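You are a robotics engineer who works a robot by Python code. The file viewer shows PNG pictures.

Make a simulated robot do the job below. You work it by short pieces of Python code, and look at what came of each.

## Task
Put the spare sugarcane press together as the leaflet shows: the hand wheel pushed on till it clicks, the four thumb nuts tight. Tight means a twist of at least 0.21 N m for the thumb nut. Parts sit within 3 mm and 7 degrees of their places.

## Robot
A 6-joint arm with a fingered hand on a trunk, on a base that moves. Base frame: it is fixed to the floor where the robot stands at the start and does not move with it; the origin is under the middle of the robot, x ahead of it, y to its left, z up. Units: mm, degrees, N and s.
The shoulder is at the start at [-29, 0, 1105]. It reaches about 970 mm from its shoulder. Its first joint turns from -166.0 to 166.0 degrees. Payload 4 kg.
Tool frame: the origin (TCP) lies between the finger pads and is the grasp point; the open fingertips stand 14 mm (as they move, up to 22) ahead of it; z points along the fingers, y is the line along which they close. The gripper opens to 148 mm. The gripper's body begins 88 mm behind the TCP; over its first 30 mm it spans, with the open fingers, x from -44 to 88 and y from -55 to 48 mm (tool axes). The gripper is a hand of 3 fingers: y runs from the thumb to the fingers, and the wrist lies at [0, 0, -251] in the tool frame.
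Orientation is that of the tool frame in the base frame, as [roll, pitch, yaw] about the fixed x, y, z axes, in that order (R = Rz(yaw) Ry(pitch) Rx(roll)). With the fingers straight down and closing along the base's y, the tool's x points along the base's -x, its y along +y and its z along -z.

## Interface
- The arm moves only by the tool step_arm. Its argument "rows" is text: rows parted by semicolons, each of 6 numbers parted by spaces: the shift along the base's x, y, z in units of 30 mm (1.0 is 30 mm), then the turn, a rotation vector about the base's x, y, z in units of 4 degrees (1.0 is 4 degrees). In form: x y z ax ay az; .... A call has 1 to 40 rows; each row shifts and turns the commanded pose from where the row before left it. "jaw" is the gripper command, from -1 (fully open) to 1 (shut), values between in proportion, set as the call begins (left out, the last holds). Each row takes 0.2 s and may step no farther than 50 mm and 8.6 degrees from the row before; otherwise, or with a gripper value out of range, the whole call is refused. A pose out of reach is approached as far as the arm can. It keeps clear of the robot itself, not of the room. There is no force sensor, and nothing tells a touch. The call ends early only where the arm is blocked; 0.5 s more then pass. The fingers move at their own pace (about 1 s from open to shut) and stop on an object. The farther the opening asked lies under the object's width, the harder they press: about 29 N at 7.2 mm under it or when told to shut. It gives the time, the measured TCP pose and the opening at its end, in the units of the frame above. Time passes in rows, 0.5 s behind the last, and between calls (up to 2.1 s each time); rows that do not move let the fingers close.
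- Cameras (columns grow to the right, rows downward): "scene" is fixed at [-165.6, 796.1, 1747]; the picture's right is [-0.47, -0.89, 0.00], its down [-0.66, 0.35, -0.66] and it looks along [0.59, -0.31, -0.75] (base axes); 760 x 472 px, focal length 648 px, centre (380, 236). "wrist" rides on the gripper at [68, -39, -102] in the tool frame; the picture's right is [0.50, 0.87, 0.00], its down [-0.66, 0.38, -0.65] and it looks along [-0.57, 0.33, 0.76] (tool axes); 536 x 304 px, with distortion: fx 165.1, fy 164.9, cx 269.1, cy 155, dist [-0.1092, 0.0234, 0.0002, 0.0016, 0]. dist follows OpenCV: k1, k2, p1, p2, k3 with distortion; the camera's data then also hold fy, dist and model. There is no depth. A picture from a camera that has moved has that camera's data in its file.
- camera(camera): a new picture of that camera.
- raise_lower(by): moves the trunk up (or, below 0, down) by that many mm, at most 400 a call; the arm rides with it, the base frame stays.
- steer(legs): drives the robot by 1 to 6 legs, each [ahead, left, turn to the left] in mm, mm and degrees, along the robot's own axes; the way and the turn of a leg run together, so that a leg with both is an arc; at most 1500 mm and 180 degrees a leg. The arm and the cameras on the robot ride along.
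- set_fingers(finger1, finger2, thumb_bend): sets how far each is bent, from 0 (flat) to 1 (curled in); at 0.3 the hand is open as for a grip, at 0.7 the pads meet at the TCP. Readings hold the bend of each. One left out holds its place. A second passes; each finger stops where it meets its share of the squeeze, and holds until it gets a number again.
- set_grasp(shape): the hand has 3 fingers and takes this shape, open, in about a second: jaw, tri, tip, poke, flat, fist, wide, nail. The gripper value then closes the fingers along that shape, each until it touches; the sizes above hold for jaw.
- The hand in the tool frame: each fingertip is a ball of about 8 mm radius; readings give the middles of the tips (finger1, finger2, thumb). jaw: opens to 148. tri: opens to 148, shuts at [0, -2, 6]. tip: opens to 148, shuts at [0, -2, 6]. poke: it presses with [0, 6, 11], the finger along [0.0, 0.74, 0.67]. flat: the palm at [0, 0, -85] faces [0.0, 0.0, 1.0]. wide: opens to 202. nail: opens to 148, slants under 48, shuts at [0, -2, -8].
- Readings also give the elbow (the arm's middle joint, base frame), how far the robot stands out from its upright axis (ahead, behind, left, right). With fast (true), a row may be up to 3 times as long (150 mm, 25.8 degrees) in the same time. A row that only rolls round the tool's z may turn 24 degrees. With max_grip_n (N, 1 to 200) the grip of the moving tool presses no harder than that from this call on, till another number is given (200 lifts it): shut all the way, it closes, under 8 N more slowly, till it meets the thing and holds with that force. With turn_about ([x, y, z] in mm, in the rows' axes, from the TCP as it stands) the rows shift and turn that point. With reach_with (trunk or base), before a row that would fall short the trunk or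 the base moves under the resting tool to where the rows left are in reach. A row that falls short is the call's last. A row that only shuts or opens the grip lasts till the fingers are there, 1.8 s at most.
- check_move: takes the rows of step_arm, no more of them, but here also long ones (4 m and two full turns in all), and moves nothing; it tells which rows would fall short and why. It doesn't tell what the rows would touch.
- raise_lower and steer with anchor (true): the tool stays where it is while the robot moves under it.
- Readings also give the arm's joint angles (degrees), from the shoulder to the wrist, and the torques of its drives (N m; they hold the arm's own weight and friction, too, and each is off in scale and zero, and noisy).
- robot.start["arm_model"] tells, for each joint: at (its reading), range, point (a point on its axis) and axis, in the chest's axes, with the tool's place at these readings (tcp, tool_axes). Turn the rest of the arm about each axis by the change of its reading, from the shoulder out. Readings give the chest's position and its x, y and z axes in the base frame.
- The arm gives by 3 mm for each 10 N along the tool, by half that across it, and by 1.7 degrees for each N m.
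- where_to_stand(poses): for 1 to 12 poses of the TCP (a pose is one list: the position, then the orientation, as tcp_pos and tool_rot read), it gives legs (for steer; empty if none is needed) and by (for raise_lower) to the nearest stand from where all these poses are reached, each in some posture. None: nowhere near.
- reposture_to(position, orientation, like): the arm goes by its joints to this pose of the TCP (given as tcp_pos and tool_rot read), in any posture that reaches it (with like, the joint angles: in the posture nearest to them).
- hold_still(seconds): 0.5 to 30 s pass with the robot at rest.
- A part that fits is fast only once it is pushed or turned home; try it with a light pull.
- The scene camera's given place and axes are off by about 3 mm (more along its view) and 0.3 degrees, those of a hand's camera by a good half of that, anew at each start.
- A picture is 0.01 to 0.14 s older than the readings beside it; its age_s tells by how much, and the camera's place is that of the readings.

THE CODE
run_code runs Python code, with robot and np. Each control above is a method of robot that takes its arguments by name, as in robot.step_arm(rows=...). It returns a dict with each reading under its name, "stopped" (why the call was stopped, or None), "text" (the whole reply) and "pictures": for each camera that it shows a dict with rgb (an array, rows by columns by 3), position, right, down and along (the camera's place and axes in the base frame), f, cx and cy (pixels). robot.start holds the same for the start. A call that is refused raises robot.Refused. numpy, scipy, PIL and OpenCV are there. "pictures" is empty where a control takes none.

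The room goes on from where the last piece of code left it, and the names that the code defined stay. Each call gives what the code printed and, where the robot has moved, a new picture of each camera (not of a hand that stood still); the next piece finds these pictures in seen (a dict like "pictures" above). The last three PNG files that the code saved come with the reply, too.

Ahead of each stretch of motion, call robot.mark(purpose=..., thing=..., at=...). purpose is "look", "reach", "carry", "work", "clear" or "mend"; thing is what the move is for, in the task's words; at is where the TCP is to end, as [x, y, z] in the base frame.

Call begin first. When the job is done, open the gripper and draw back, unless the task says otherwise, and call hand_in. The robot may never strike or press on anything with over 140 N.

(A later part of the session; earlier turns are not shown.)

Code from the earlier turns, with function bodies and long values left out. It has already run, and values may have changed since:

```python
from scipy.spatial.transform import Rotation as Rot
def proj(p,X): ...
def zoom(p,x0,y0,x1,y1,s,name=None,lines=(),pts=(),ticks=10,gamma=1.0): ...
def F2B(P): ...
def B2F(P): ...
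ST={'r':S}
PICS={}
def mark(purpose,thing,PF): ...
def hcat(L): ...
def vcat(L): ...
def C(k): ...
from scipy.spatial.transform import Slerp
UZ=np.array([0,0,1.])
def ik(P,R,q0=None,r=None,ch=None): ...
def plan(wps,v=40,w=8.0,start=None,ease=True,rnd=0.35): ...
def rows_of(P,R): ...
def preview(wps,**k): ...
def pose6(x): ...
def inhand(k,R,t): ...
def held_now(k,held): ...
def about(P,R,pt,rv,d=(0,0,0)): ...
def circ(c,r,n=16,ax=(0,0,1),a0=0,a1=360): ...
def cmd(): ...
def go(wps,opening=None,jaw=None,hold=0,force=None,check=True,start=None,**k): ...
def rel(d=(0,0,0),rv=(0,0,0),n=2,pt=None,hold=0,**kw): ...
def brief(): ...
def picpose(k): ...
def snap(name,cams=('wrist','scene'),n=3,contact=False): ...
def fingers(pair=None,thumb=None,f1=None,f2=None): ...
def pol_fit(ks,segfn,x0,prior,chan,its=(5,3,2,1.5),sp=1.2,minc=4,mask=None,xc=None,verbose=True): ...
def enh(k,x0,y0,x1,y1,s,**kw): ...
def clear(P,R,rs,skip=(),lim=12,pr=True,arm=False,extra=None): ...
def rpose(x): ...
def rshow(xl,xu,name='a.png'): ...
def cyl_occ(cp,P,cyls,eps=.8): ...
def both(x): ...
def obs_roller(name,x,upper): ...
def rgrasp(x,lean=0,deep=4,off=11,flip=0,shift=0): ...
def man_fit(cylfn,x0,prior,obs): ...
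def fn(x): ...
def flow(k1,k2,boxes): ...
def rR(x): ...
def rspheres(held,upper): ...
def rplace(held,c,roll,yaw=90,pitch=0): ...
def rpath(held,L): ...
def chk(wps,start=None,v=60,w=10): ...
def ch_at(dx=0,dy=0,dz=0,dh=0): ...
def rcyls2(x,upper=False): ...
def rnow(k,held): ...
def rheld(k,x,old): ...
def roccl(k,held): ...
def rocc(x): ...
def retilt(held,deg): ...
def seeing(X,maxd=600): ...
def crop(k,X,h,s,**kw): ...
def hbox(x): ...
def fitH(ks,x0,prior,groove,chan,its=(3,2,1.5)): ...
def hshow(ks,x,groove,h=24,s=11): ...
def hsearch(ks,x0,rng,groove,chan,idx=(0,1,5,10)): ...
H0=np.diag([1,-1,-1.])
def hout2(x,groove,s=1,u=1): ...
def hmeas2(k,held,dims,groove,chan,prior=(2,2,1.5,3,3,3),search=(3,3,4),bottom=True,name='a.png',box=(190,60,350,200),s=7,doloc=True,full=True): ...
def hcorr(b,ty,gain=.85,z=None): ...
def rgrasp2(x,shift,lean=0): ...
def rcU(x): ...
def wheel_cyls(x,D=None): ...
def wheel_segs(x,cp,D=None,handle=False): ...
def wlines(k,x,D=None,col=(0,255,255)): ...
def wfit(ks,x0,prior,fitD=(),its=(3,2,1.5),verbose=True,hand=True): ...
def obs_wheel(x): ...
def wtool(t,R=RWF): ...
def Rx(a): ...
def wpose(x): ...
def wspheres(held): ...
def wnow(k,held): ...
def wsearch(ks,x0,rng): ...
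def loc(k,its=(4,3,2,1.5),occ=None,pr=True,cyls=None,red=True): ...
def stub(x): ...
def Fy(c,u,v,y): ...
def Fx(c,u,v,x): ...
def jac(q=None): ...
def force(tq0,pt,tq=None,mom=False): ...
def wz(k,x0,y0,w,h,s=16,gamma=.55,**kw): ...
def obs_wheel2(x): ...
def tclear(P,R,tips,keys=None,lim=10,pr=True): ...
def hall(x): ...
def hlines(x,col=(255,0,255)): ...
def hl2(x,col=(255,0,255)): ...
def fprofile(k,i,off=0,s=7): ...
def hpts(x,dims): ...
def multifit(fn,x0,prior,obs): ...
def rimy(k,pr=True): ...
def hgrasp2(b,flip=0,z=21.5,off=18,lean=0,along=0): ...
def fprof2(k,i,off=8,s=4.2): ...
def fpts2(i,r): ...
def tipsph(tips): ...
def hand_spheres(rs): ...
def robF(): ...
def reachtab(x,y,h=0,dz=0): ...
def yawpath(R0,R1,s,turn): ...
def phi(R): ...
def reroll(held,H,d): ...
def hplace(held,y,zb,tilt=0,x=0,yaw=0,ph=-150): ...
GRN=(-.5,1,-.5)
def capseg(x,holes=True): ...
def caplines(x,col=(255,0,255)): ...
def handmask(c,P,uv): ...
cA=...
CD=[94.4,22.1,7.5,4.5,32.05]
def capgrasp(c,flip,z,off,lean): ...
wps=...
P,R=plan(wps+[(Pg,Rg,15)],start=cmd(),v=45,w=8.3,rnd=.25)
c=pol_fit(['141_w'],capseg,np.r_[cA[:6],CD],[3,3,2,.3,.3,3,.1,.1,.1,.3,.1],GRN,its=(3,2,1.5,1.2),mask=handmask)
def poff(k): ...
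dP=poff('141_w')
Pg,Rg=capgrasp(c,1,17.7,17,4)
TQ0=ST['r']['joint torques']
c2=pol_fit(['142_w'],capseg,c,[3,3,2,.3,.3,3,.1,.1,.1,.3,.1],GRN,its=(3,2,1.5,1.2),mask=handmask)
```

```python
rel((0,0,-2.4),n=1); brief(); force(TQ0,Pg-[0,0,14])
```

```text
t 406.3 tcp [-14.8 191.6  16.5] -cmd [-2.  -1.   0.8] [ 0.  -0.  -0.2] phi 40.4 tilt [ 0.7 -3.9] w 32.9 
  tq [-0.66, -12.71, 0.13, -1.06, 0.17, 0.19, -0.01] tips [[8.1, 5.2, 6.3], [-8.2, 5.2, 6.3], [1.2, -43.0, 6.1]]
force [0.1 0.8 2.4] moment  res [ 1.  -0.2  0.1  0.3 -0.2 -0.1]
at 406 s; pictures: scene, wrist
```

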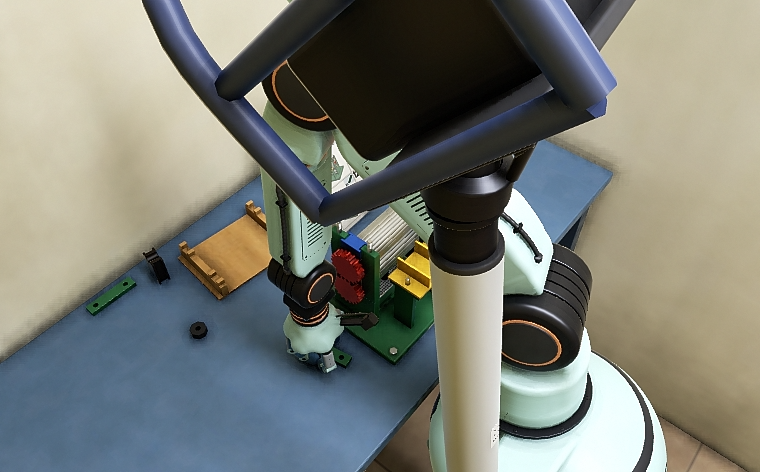

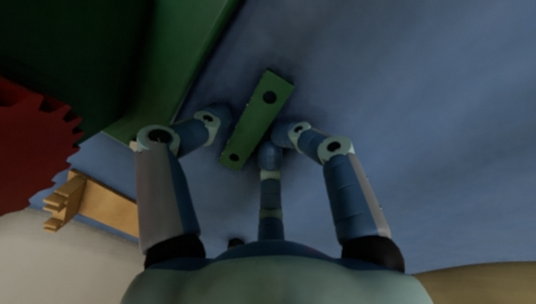

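```python
fingers(thumb=12); brief(); force(TQ0,Pg-[0,0,14])
mark('carry','green cap',(0,-68,238))
go([(cmd()[0]+[0,0,18],None)],v=8); brief()
snap('143',cams=('wrist',))
def capmeas(k,held,name='a.png',prior=(3,3,2,5,3,4),its=(4,3,2,1.5,1.2),lines=[]):
    x0=np.r_[held_now(k,held),CD]
    c=pol_fit([k],capseg,x0,list(prior)+[.05,.05,.05,.2,.05],GRN,its=its,mask=handmask); h=inhand(k,*pose6(c)); print('in hand',h[1],Rot.from_matrix(h[0]).as_euler('xyz',degrees=True))
    hcat([zoom(C(k),200,50,330,190,6,gamma=.7),zoom(C(k),200,50,330,190,6,gamma=.7,lines=caplines(c)+lines)]).save(name); return c,h
c,heldC=capmeas('143_w',(Rx(-4)@H0,np.array([0,-11,16.])),its=(6,4,3,2,1.5,1.2))
```

```text
t 407.6 tcp [-14.1 190.6  16.2] -cmd [-1.3 -2.   0.5] [-0.1 -0.   0. ] phi 40.6 tilt [ 0.8 -4. ] w 20.2 
  tq [-2.01, -11.33, 0.13, -0.93, 0.05, -0.39, 0.05] tips [[7.6, 6.0, 6.1], [-8.9, 6.2, 6.4], [-0.6, -27.8, 8.4]]
force [ 0.5 -1.3  6.8] moment  res [-0.5 -0.   0.4 -1.4 -0.   2.1]
t 408.8 tcp [-13.2 193.5  33.2] -cmd [-0.3  0.9 -0.5] [0.1 0.1 0. ] phi 40.6 tilt [ 0.6 -3.8] w 19.9 
  tq [-1.2, -13.7, 0.23, -1.88, 0.07, 0.19, 0.06] tips [[7.6, 6.0, 6.1], [-9.1, 4.9, 7.7], [-0.6, -27.8, 8.4]]
fit [ -11.    179.77   17.97    4.36   -2.82 -171.24   94.4    22.09    7.5     4.34   32.04] [(156, 0.2)]
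in hand [  1.  -12.2  16. ] [-179.6    2.9    1.8]
at 409 s; pictures: scene, wrist, a.png
```

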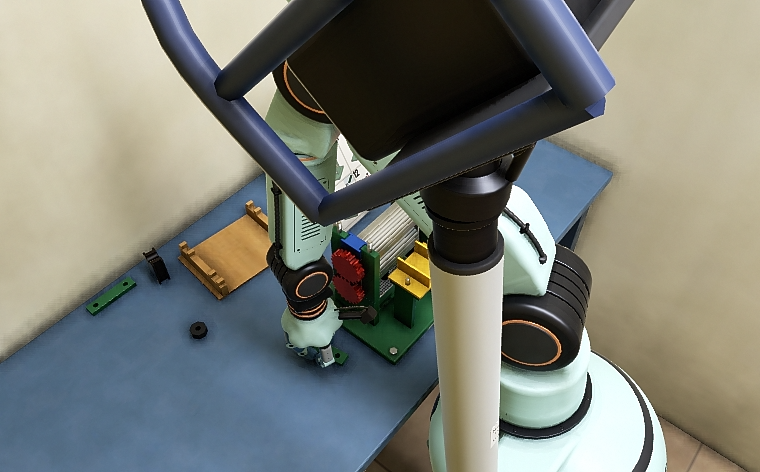

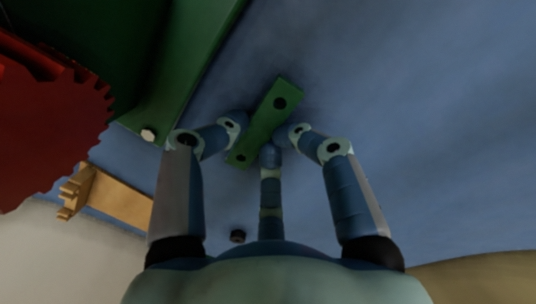

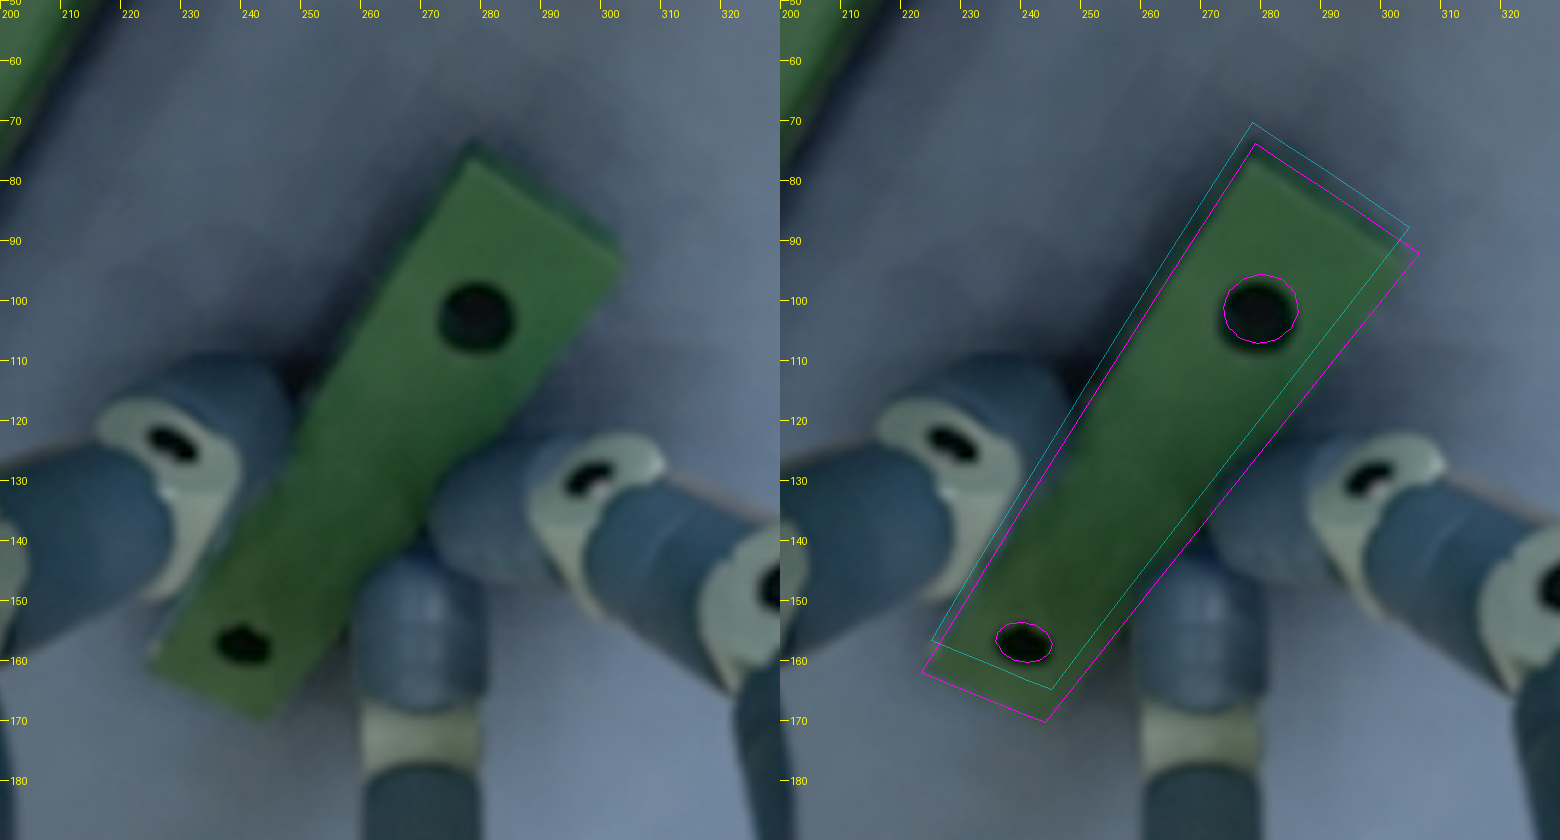

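```python
def capseg2(x,cl):
    R,t=pose6(x); L,W,Tt,rh,a=x[6:11]; l,w=L/2,W/2; S=[]
    for s in(1,-1):
        z=0.7 if s*cl[1]>w+12 else Tt-.3; S.append(((-l+2,s*w,z),(l-2,s*w,z),(0,s,0)))
        z=0.7 if s*cl[0]>l+6 else Tt-.3; S.append(((s*l,-w+1.5,z),(s*l,w-1.5,z),(s,0,0)))
    return [(R@np.array(p)+t,R@np.array(q)+t,R@np.array(m)) for p,q,m in S]
def capholes(x):
    R,t=pose6(x); return np.array([[x[10],0,x[8]],[-x[10],0,x[8]]])@R.T+t
def holeuv(k,X,rad=4.6):
    c=C(k); g=c['rgb'][...,1].astype(float); uv=proj(c,F2B(X[None]))[0]; Q=proj(c,F2B(circ(X,rad,16))); h=np.abs(Q-uv).max()+3
    for it in range(3):
        yy,xx=np.mgrid[0:g.shape[0],0:g.shape[1]]; m=np.hypot(xx-uv[0],yy-uv[1])<h; lo=np.percentile(g[m],5); hi=np.percentile(g[m],70); w=np.clip(((hi*.75+lo*.25)-g)/((hi-lo)*.5),0,1)*m; uv=np.array([(w*xx).sum(),(w*yy).sum()])/w.sum()
    return uv
def capmeas(k,held,name='a.png',prior=(3,3,1.,4,2.5,4),its=(3,2,1.5,1.2),lines=[],holes=(0,1),box=(200,50,330,190)):
    x0=np.r_[held_now(k,held),CD]; R,t=pose6(x0); cl=R.T@(B2F(C(k)['position'])-t)
    c=pol_fit([k],lambda x:capseg2(x,cl),x0,list(prior)+[.02]*5,GRN,its=its,mask=handmask)
    H=capholes(c); print('holes resid',[(holeuv(k,H[i])-proj(C(k),F2B(H[i:i+1]))[0]).round(2).tolist() for i in holes])
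    h=inhand(k,*pose6(c)); print('in hand',h[1],Rot.from_matrix(h[0]).as_euler('xyz',degrees=True))
    hcat([zoom(C(k),*box,6,gamma=.7),zoom(C(k),*box,6,gamma=.7,lines=caplines(c)+lines)]).save(name); return c,h
c,heldC=capmeas('143_w',(Rot.from_euler('xyz',[177,0,2],degrees=True).as_matrix(),np.array([0,-11.8,16.])))
```

```text
fit [  -9.16  181.66   14.84   -1.52   -1.09 -171.63   94.4    22.09    7.5     4.5    32.05] [(120, 0.29)]
holes resid [[-0.45, 0.71], [-0.16, 0.27]]
in hand [ -1.1 -10.5  19. ] [174.6   1.2   2.3]
at 409 s; pictures: a.png
```

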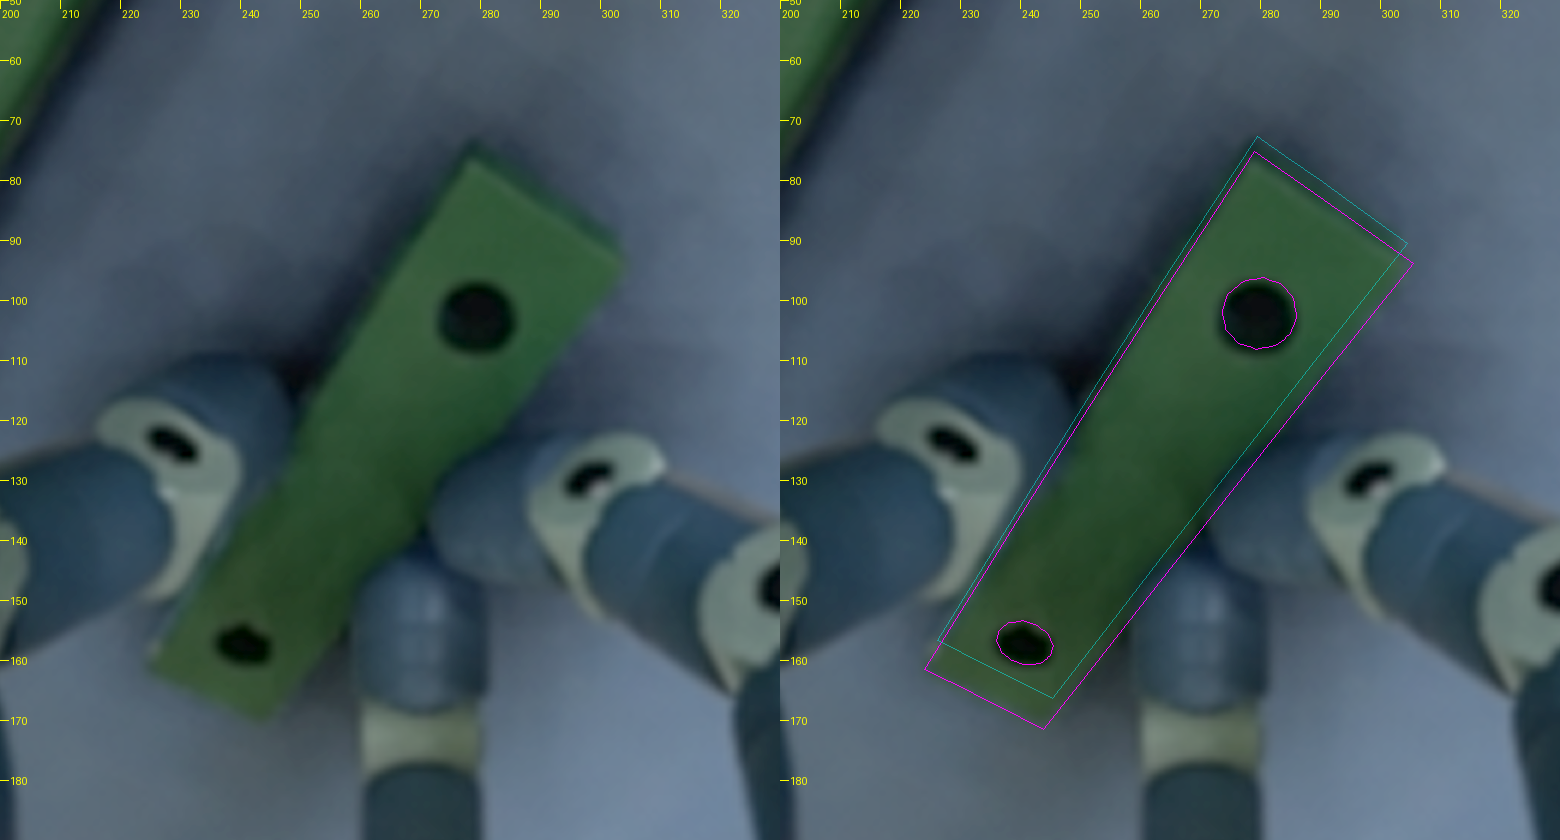

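```python
def holefit(k,x0,prior):
    uv=[holeuv(k,X) for X in capholes(x0)]
    return np.r_[multifit(lambda x:capholes(np.r_[x,CD]),x0[:6],prior,[(k,0,uv[0]),(k,1,uv[1])]),CD]
x=holefit('142_w',c2,[5,5,5,.1,.1,5]); print(inhand('142_w',*pose6(x))[1])
x=holefit('143_w',c,[5,5,5,.1,.1,5]); heldC=inhand('143_w',*pose6(x)); print(heldC[1],Rot.from_matrix(heldC[0]).as_euler('xyz',degrees=True))
def capsph(held):
    Q=np.array([[x,y,3.75] for x in np.linspace(-43,43,12) for y in(-7,7)]); return Q@held[0].T+held[1],np.full(len(Q),4.5)
tips=ST['r']['fingertips']
for tilt in (0,3,6):
    for zb in (236,228,224,220):
        P1,R1=hplace(heldC,-79.3,zb,tilt,ph=30); print(tilt,zb,P1,np.degrees((R1@UZ)[:2]).round(1),end=' '); tclear(P1,R1,tips,lim=6)
P1,R1=hplace(heldC,-78,238,4,ph=30)
P0,R0=cmd(); Rm=Slerp([0,1],Rot.from_matrix([R0,R1]))
wps=[(P0+[0,3,50],R0,18),(np.array([-10,185,265.]),Rm(.3).as_matrix(),35),(np.array([-3,100,292.]),Rm(.5).as_matrix(),35),(np.array([P1[0],-45,288.]),R1,35),(P1+[0,4,14],R1,20),(P1,R1,10)]
P,R=plan(wps,start=cmd(),v=40,w=8.3,rnd=.3); clear(P,R,tips,lim=30,arm=True,extra=capsph(heldC)); preview(wps,start=cmd(),v=40,w=8.3,rnd=.3)
```

```text
fit [ -9.5 173.9   1.3   0.1  -0.1  10.8] [ 0. -0. -0.  0.]
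[  0.2 -18.   17.3]
fit [  -8.5  181.9   14.5   -1.5   -1.1 -171.6] [ 0. -0. -0.  0.]
[ -1.8 -10.4  19.4] [174.6   1.2   2.3]
0 236 [ -2.7 -67.2 254.3] [ 1.2 -5.4] [('whrim', 1.7, 'thd', 0)]
0 228 [ -2.7 -67.2 246.3] [ 1.2 -5.4] [('whrim', -0.6, 'thd', 0)]
0 224 [ -2.7 -67.2 242.3] [ 1.2 -5.4] [('whrim', -1.7, 'thd', 0)]
0 220 [ -2.7 -67.2 238.3] [ 1.2 -5.4] [('whrim', -2.7, 'thd', 0)]
3 236 [ -2.7 -66.3 253.6] [ 1.2 -8.4] [('whrim', 2.5, 'thd', 0)]
3 228 [ -2.7 -66.3 245.6] [ 1.2 -8.4] [('whrim', 0.7, 'thd', 0)]
3 224 [ -2.7 -66.3 241.6] [ 1.2 -8.4] [('whrim', -0.3, 'thd', 0)]
3 220 [ -2.7 -66.3 237.6] [ 1.2 -8.4] [('whrim', -1.3, 'thd', 0)]
6 236 [ -2.7 -65.4 252.9] [  1.2 -11.4] [('whrim', 3.4, 'thd', 0)]
6 228 [ -2.7 -65.4 244.9] [  1.2 -11.4] [('whrim', 1.7, 'thd', 0)]
6 224 [ -2.7 -65.4 240.9] [  1.2 -11.4] [('whrim', 0.9, 'thd', 0)]
6 220 [ -2.7 -65.4 236.9] [  1.2 -11.4] [('whrim', 0.2, 'thd', 0)]
clear: [('whrim', 4.7, 'thd', 20), ('studRB', 6.9, 'held', 20), ('studRF', 6.9, 'held', 20), ('table', 13.4, 'held', 0), ('rU2', 22.7, 'thp', 6), ('rL2', 23.9, 'thp', 0), ('wh3', 29.0, 'held', 20), ('wh4', 29.0, 'held', 20)]
20 rows; qmin [ -21.   -12.4    0.   129.8  -51.3    8.7 -111.1] qmax [ 24.1  28.1   0.  139.7  -6.9  51.8 -30.7] end [  24.1   -4.5    0.   130.9   -7.    41.  -111.1] err 0.0
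at 409 s; pictures: none, as the robot has not moved
```

```python
x=c.copy(); x[4]=-.2; x=holefit('143_w',x,[5,5,5,.1,.1,5]); heldC=inhand('143_w',*pose6(x)); print(heldC[1],Rot.from_matrix(heldC[0]).as_euler('xyz',degrees=True))
P1,R1=hplace(heldC,-78.3,238,4,ph=30)
wps=[(P0+[0,3,50],R0,18),(np.array([-10,185,265.]),Rm(.3).as_matrix(),35),(np.array([-3,100,292.]),Rm(.5).as_matrix(),35),(np.array([P1[0],-45,288.]),R1,35),(P1+[0,4,14],R1,20),(P1,R1,10)]
mark('carry','green cap',P1)
go(wps,v=40,w=8.3,rnd=.3); brief()
snap('144',cams=('wrist',)); loc('144_w'); TQ0=ST['r']['joint torques']
def studl(y): return [(F2B(circ((x,y,231),3,12)),(255,255,0)) for x in(-32,32)]
c,h=capmeas('144_w',heldC,lines=studl(-79.3))
```

```text
fit [  -7.9  182.2   13.5   -1.5   -0.2 -171.8] [ 0. -0. -0.  0.]
[ -2.5 -10.1  20.4] [174.6   0.4   2.5]
t 413.3 tcp [ -3.6 -65.3 257.5] -cmd [-0.6 -0.2  1.1] [-0.1  0.   0.3] phi 32.6 tilt [ 0.4 -9.4] w 20.0 
  tq [-0.01, -8.12, 0.23, -6.3, -0.19, -0.11, 0.08] tips [[8.3, 5.8, 6.2], [-9.1, 4.9, 7.7], [-0.4, -28.6, 8.5]]
loc 144_w 237 0.43 e [0.19, 0.04, -0.38, 0.02, -0.18, 0.04] tcp [ -2.9 -64.4 257. ] -meas [ 0.7  0.9 -0.5] -cmd [0.1 0.7 0.6]
fit [  -1.44  -78.51  238.73    5.86   -3.25 -177.86   94.4    22.1     7.5     4.5    32.05] [(123, 0.19)]
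holes resid [[-0.63, 1.87], [-0.44, 0.82]]
in hand [ -0.8 -11.   20.3] [176.6   3.2   0.4]
at 413 s; pictures: scene, wrist, a.png
```

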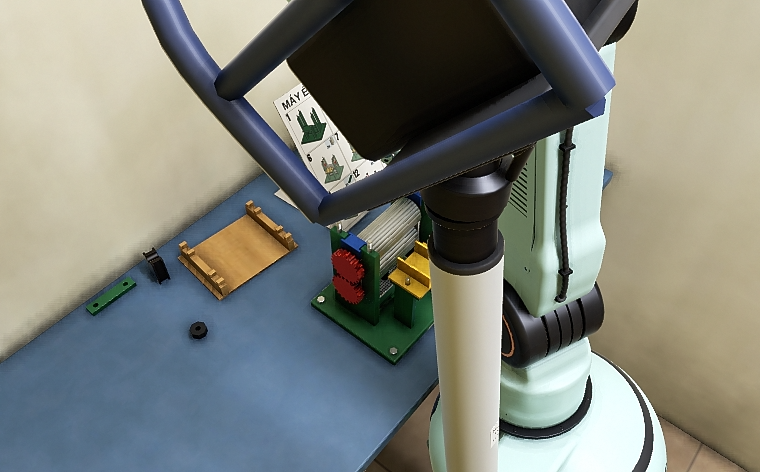

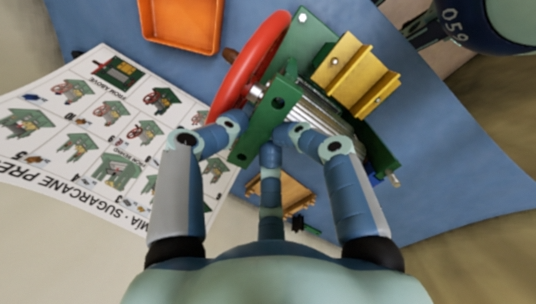

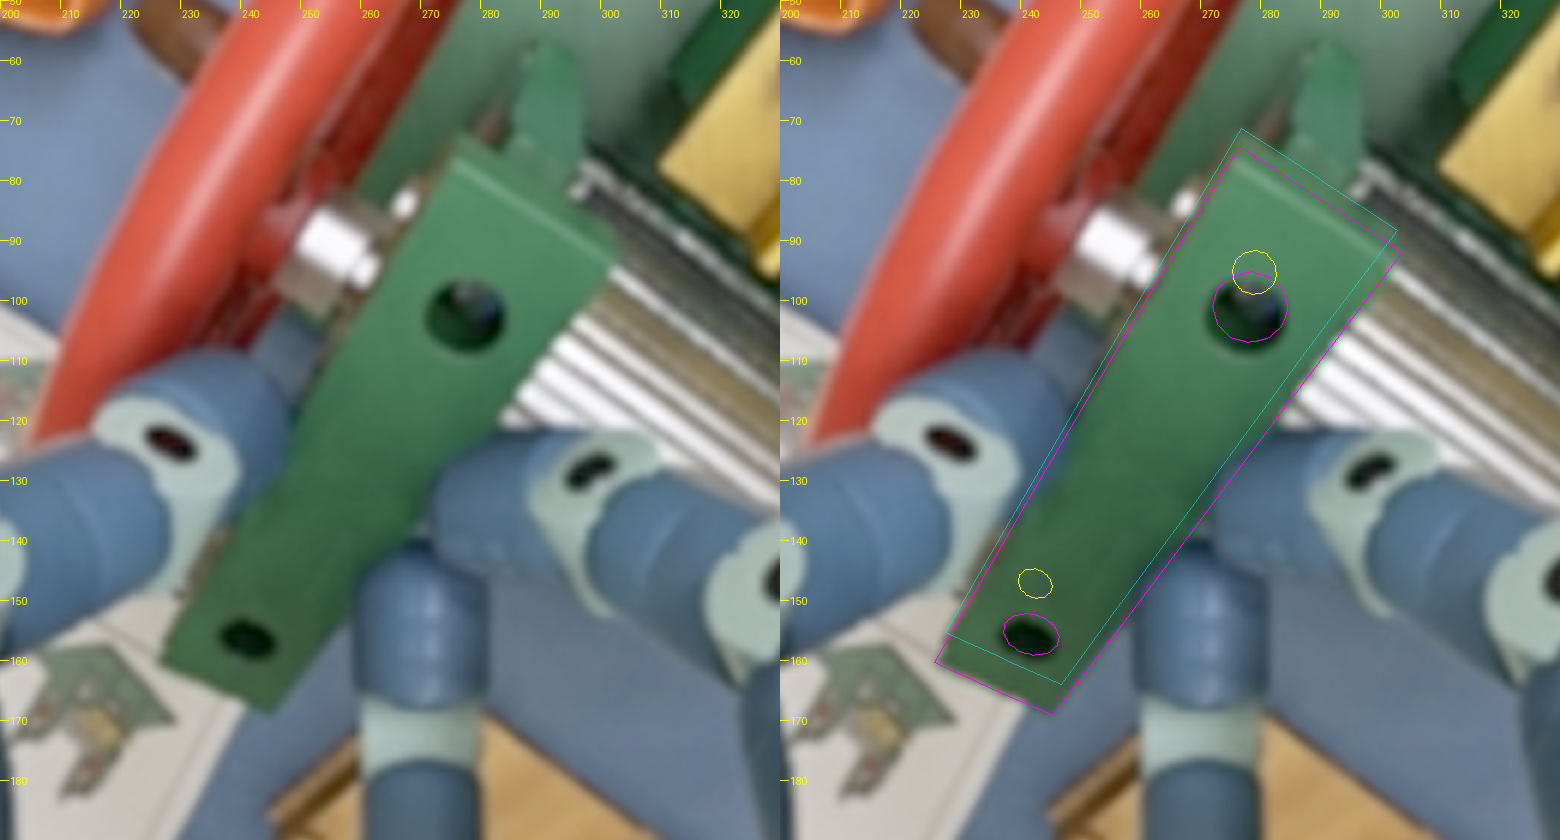

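```python
snap('144',cams=('wrist',),n=8); loc('144_w')
vcat([hcat([enh('142_w',255,58,305,108,14,ticks=5),enh('142_w',212,135,262,185,14,ticks=5)]),hcat([enh('144_w',260,65,310,115,14,ticks=5),enh('144_w',215,135,265,185,14,ticks=5)])]).save('a.png')
```

```text
loc 144_w 230 0.4 e [0.2, 0.07, -0.41, 0.03, -0.17, 0.04] tcp [ -2.9 -64.4 257.1] -meas [ 0.7  0.9 -0.4] -cmd [0.1 0.7 0.6]
at 413 s; pictures: a.png
```

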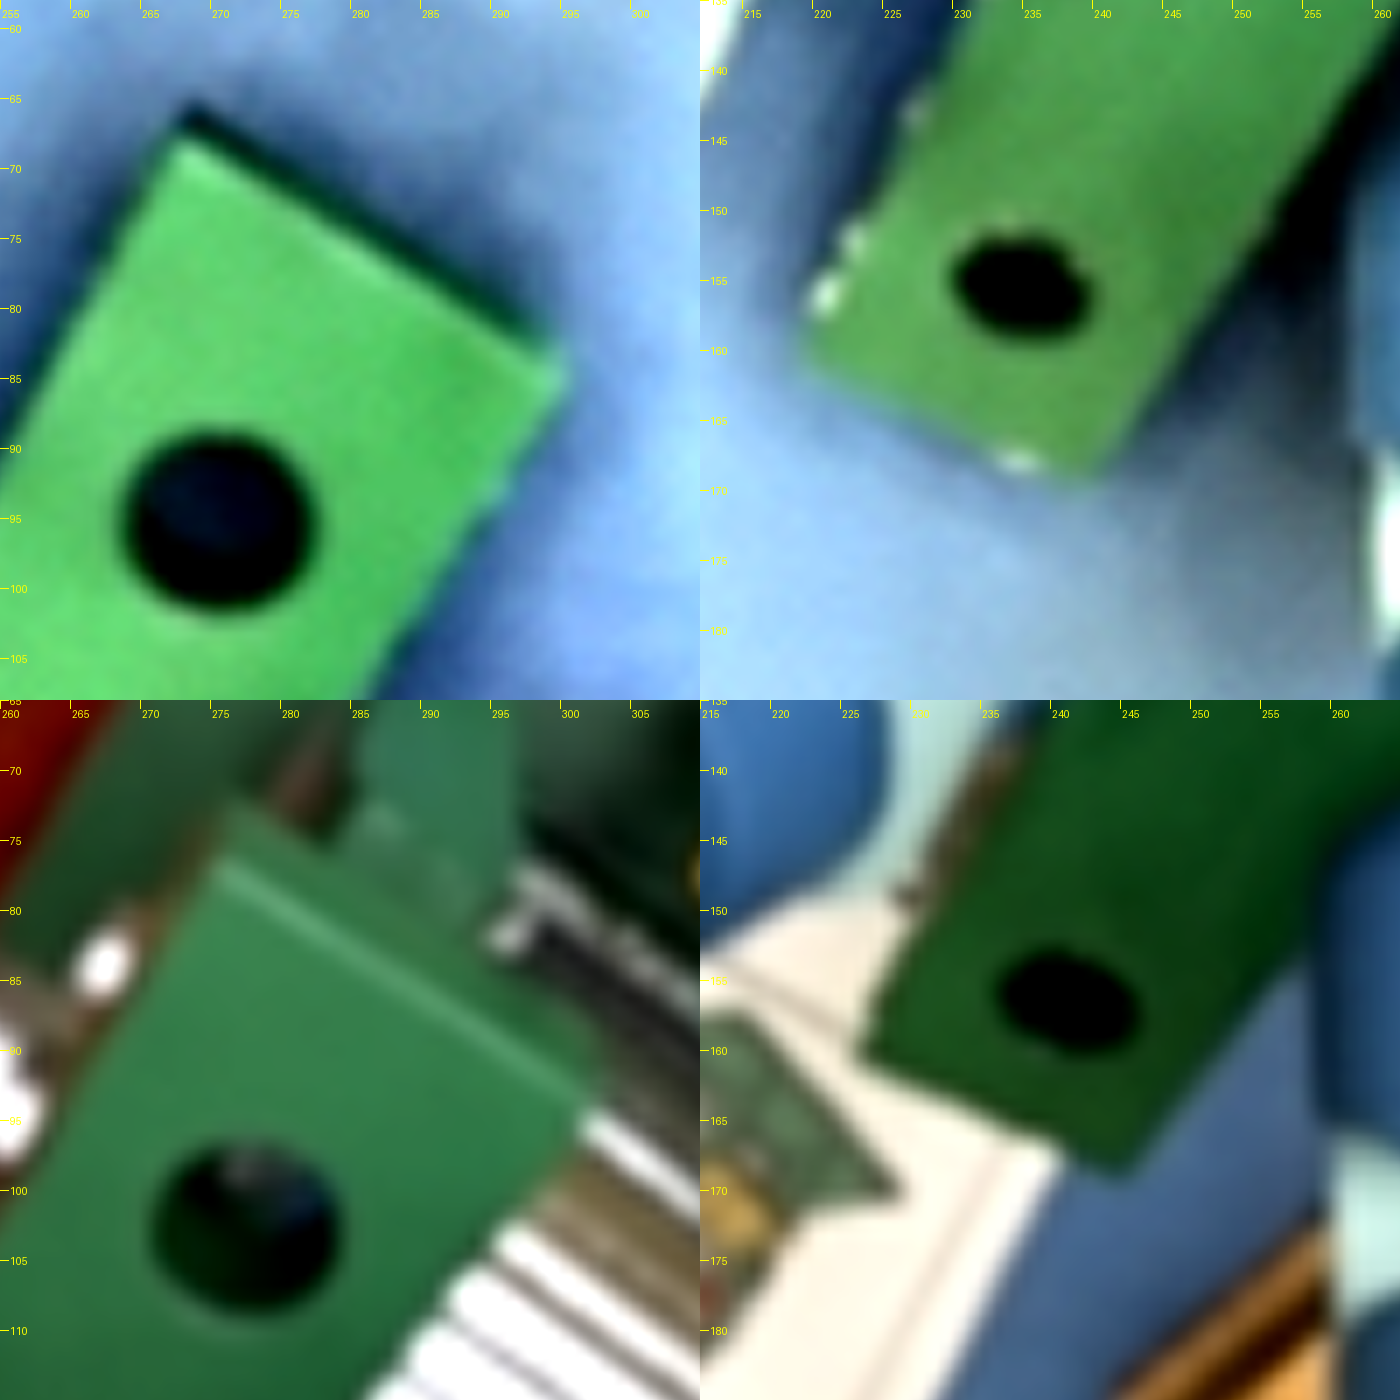

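```python
def cappts(x):
    R,t=pose6(x); L,W,Tt=x[6:9]; l,w=L/2,W/2
    return np.array([[l,w,Tt],[l,-w,Tt],[l,w,0],[l,-w,0],[32.05,0,Tt],[-32.05,0,Tt],[-l,w,Tt],[-l,-w,Tt]])@R.T+t
x142=np.r_[held_now('142_w',(Rx(-4)@H0,np.array([0,-18,17.]))),94,22,7.5]
x=multifit(cappts,x142,[5,5,5,.3,.3,5,1,1,2],[('142_w',0,(267.3,67.3)),('142_w',1,(295.9,84.6)),('142_w',2,(268.6,65)),('142_w',4,(270.6,95.3)),('142_w',5,(234.9,155.5)),('142_w',6,(219.1,160.4)),('142_w',7,(239.7,170))]); print(inhand('142_w',*pose6(x))[1])
dims=x[6:9]
x=multifit(cappts,np.r_[c[:6],dims],[5,5,5,10,15,5,.1,.1,.7],[('144_w',0,(275.2,76.4)),('144_w',1,(303.1,93.1)),('144_w',2,(276.3,71.6)),('144_w',3,(302.7,88.9)),('144_w',4,(277.6,102.7)),('144_w',5,(241.3,156.6)),('144_w',6,(225.9,160.6)),('144_w',7,(245.4,169.8))]); h=inhand('144_w',*pose6(x)); print(h[1],Rot.from_matrix(h[0]).as_euler('xyz',degrees=True))
R,t=pose6(x); print('hole bottoms',np.array([[32,0,0],[-32,0,0]])@R.T+t)
```

```text
fit [  -9.5  173.9    0.7   -0.1   -0.  -169.1   93.8   21.8    7.7] [ 0.3 -0.1 -0.1  0.3 -0.3 -0.  -0.  -0.1  0.3 -0.2 -0.2  0.4 -0.1 -0.1]
[  0.2 -17.9  17.9]
fit [  -2.   -78.7  240.9    5.4   -5.3 -177.6   93.8   21.8    8.1] [ 0.1 -0.6  0.1  0.4 -0.2  0.4 -0.1  0.  -0.1 -0.1  0.2 -0.1 -0.2  0.2  0.1 -0.2]
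[ -0.2 -11.6  18.2] [176.1   5.2  -0.2]
hole bottoms [[-33.8 -80.1 243.9]
 [ 29.9 -77.4 238. ]]
at 413 s; pictures: none, as the robot has not moved
```

```python
CD=[93.8,21.8,8.0,4.7,32.05]; heldC=h
P0,R0=cmd(); Pa,Ra=about(P0,R0,x[:3],np.array([1.0,-5.4,-2.4]),(2.0,-.5,-6.9))
tclear(Pa,Ra,ST['r']['fingertips'],lim=6)
mark('carry','green cap',Pa)
go([(Pa,Ra,3)],w=2.5); brief(); force(TQ0,(0,-95,240))
snap('145',cams=('wrist',),n=6); loc('145_w')
x=np.r_[held_now('145_w',heldC),CD]; print(x[:6])
hcat([enh('145_w',260,65,310,115,14,ticks=5,lines=caplines(x)+studl(-79.3)),enh('145_w',215,135,265,185,14,ticks=5,lines=caplines(x)+studl(-79.3))]).save('a.png')
```

```text
[('whrim', 1.3, 'thd', 0)]
t 414.5 tcp [ -4.2 -65.7 248.4] -cmd [-2.3  0.1 -1.2] [0.2 0.1 0.1] phi 29.8 tilt [ 5.3 -8.4] w 20.0 
  tq [-0.25, -7.86, 0.14, -6.69, -0.06, -0.25, 0.06] tips [[8.3, 5.8, 6.2], [-9.1, 4.9, 7.7], [-0.4, -28.6, 8.5]]
force [-0.9 -0.5  0.3] moment  res [ 0.3  0.4 -0.5  0.2  0.1  0.2]
loc 145_w 201 0.28 e [-0.06, -0.74, -0.27, -0.11, -0.1, 0.14] tcp [ -2.2 -65.7 247.7] -meas [ 2.  -0.  -0.7] -cmd [-0.2  0.1 -1.9]
[ -0.4 -79.9 231.5   4.6  -0.  179.9]
at 414 s; pictures: scene, wrist, a.png
```

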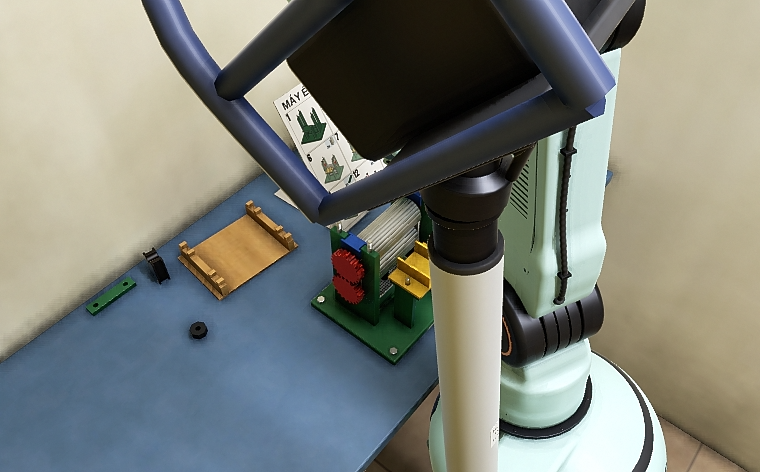

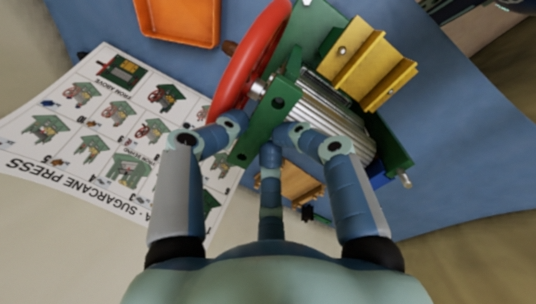

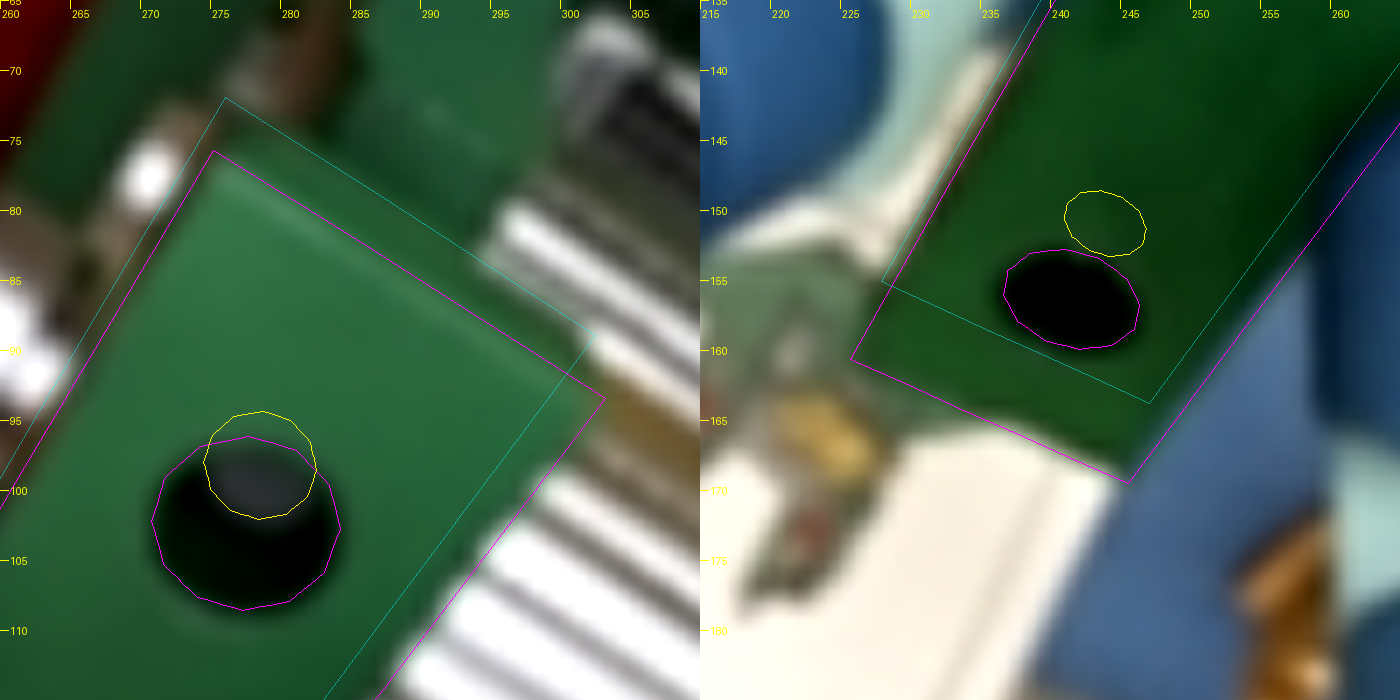

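```python
mark('carry','green cap',cmd()[0]+[.3,.5,-6.5])
rel((.3,.5,-6.5),n=3); brief(); force(TQ0,(0,-85,235))
snap('146',cams=('wrist',),n=4); loc('146_w')
x=np.r_[held_now('146_w',heldC),CD]; print(x[:6])
hcat([enh('146_w',260,65,310,115,14,ticks=5,lines=caplines(x)+studl(-79.3)),enh('146_w',215,135,265,185,14,ticks=5,lines=caplines(x)+studl(-79.3))]).save('a.png')
```

```text
t 415.5 tcp [ -1.3 -65.5 241.7] -cmd [ 0.3 -0.2 -1.4] [0.2 0.1 0.1] phi 29.8 tilt [ 5.3 -8.4] w 20.1 
  tq [0.06, -8.06, 0.16, -6.67, 0.02, -0.23, 0.0] tips [[9.4, 5.6, 7.1], [-9.1, 4.9, 7.7], [-0.2, -27.3, 8.9]]
force [-1.1 -1.   0.1] moment  res [ 1.4  0.2 -0.4  0.4  0.4 -1.8]
loc 146_w 212 0.33 e [0.72, 0.09, 0.41, -0.02, -0.09, 0.13] tcp [ -1.4 -65.  241.2] -meas [-0.1  0.5 -0.5] -cmd [ 0.2  0.4 -1.9]
[  0.4 -79.1 225.    4.6  -0.  179.9]
at 415 s; pictures: scene, wrist, a.png
```

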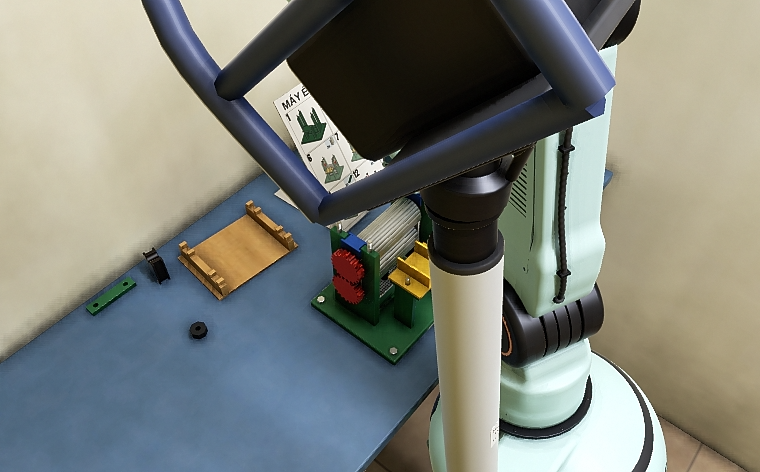

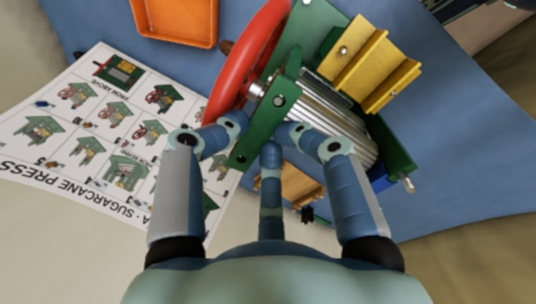

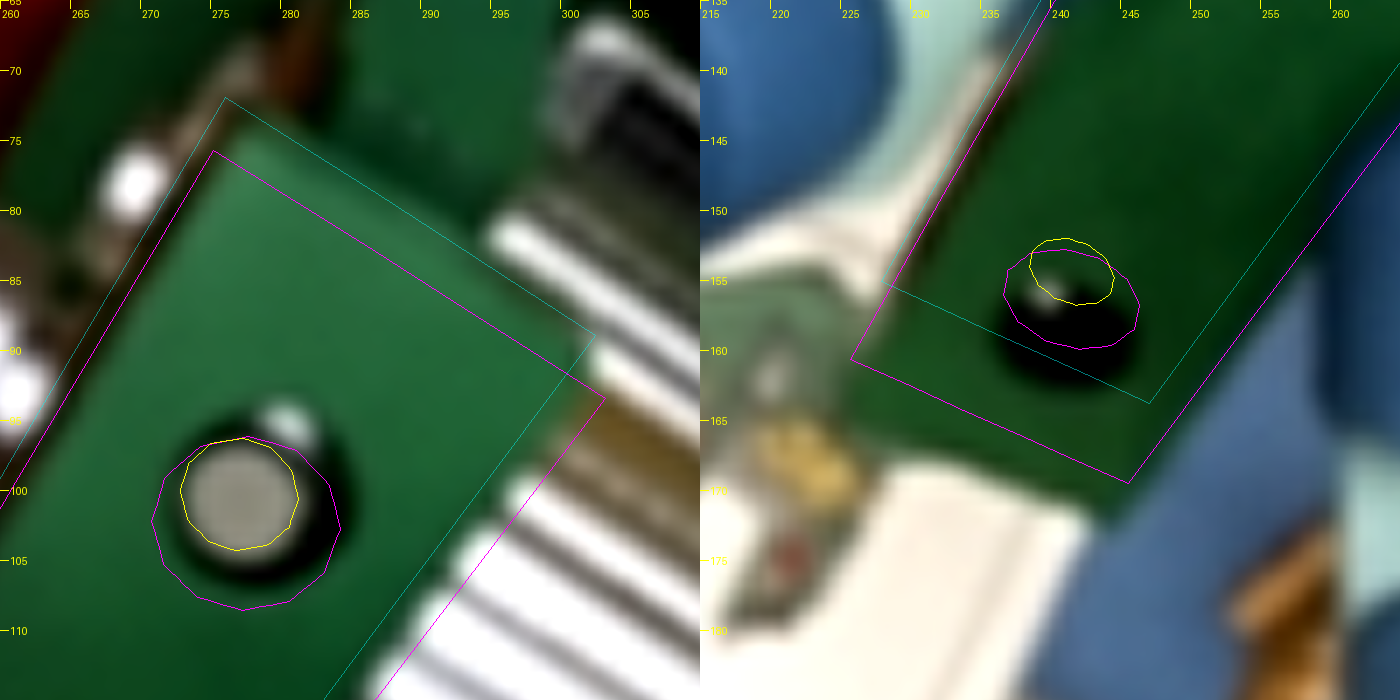

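```python
mark('carry','green cap',cmd()[0]+[0,0,-3])
rel((0,0,-3),rv=(0,4,0),pt=(0,-79.3,229),n=3); brief(); force(TQ0,(0,-85,235))
snap('147',cams=('wrist',),n=4); loc('147_w')
x=np.r_[0,-79.3,222,4,0,180,CD]
hcat([enh('147_w',255,60,305,110,14,ticks=5,lines=caplines(x)+studl(-79.3)),enh('147_w',215,135,265,185,14,ticks=5,lines=caplines(x)+studl(-79.3))]).save('a.png')
```

```text
t 416.6 tcp [ -0.5 -64.9 240.4] -cmd [0.2 0.5 0.2] [ 0.1 -0.   0.1] phi 29.9 tilt [ 1.4 -8.5] w 20.1 
  tq [-0.08, -9.55, 0.15, -6.22, 0.02, -0.29, 0.0] tips [[7.4, 5.5, 5.4], [-9.1, 6.1, 8.5], [-0.2, -27.3, 8.9]]
force [-1.  -1.4 -1.2] moment  res [ 1.2 -1.8  1.8  0.2 -0.4 -1.8]
loc 147_w 218 0.35 e [0.45, -0.12, 0.34, -0.01, -0.14, 0.12] tcp [ -0.2 -65.2 238.7] -meas [ 0.3 -0.3 -1.7] -cmd [ 0.4  0.1 -1.5]
at 417 s; pictures: scene, wrist, a.png
```

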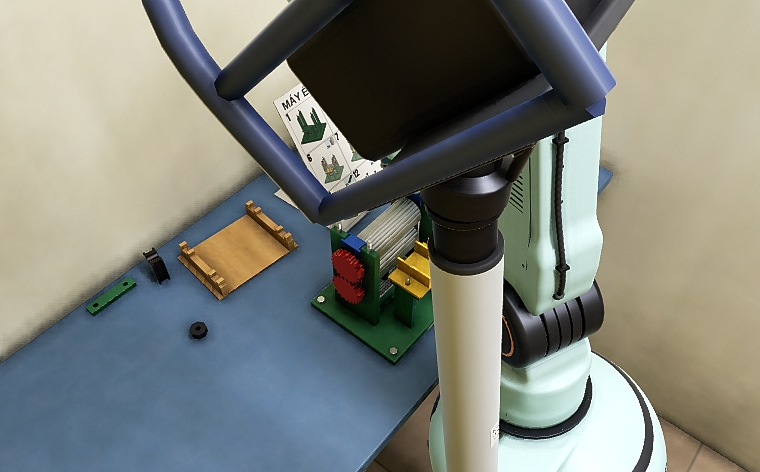

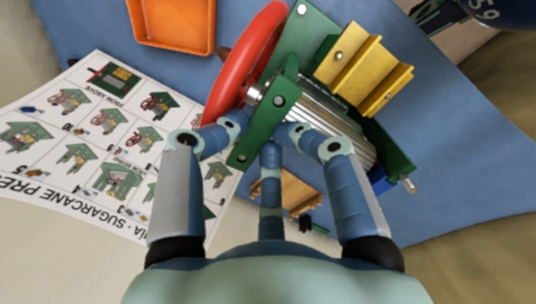

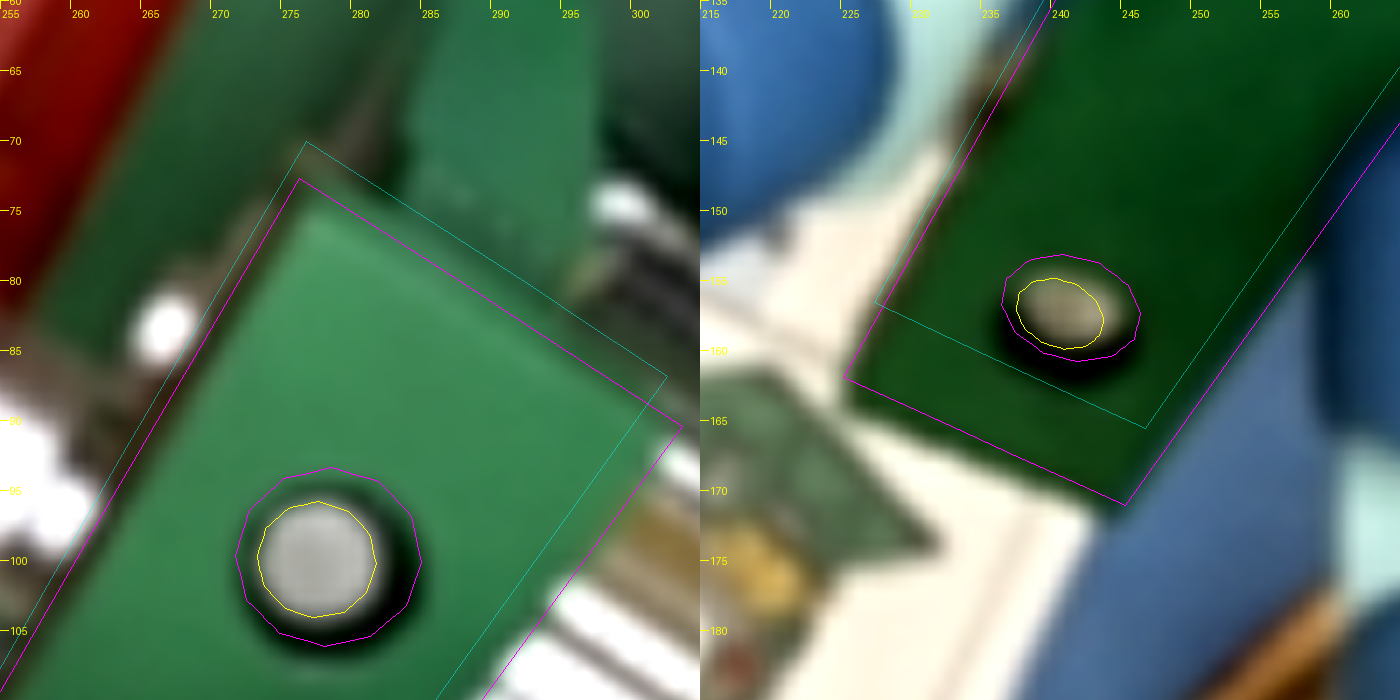

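```python
mark('clear','green cap',cmd()[0])
fingers(pair=20); brief()
snap('148',cams=('wrist',),n=3); loc('148_w')
capR=np.r_[0,-79.3,205.4,0,0,180,CD]
hcat([zoom(C('148_w'),200,50,330,190,6,gamma=.7),zoom(C('148_w'),200,50,330,190,6,gamma=.7,lines=caplines(capR))]).save('a.png')
```

```text
t 417.9 tcp [ -0.3 -64.8 240.7] -cmd [0.3 0.5 0.5] [-0.  -0.1  0.1] phi 29.9 tilt [ 1.5 -8.6] w 28.6 
  tq [-0.03, -8.46, 0.18, -5.92, -0.01, -0.03, 0.04] tips [[17.1, 11.2, 6.0], [-19.5, 11.4, 7.6], [0.0, -29.2, 9.5]]
loc 148_w 205 0.36 e [0.48, -0.34, 0.25, 0.0, -0.12, 0.1] tcp [ -0.2 -65.3 239. ] -meas [ 0.1 -0.5 -1.7] -cmd [ 0.4  0.  -1.2]
at 418 s; pictures: scene, wrist, a.png
```

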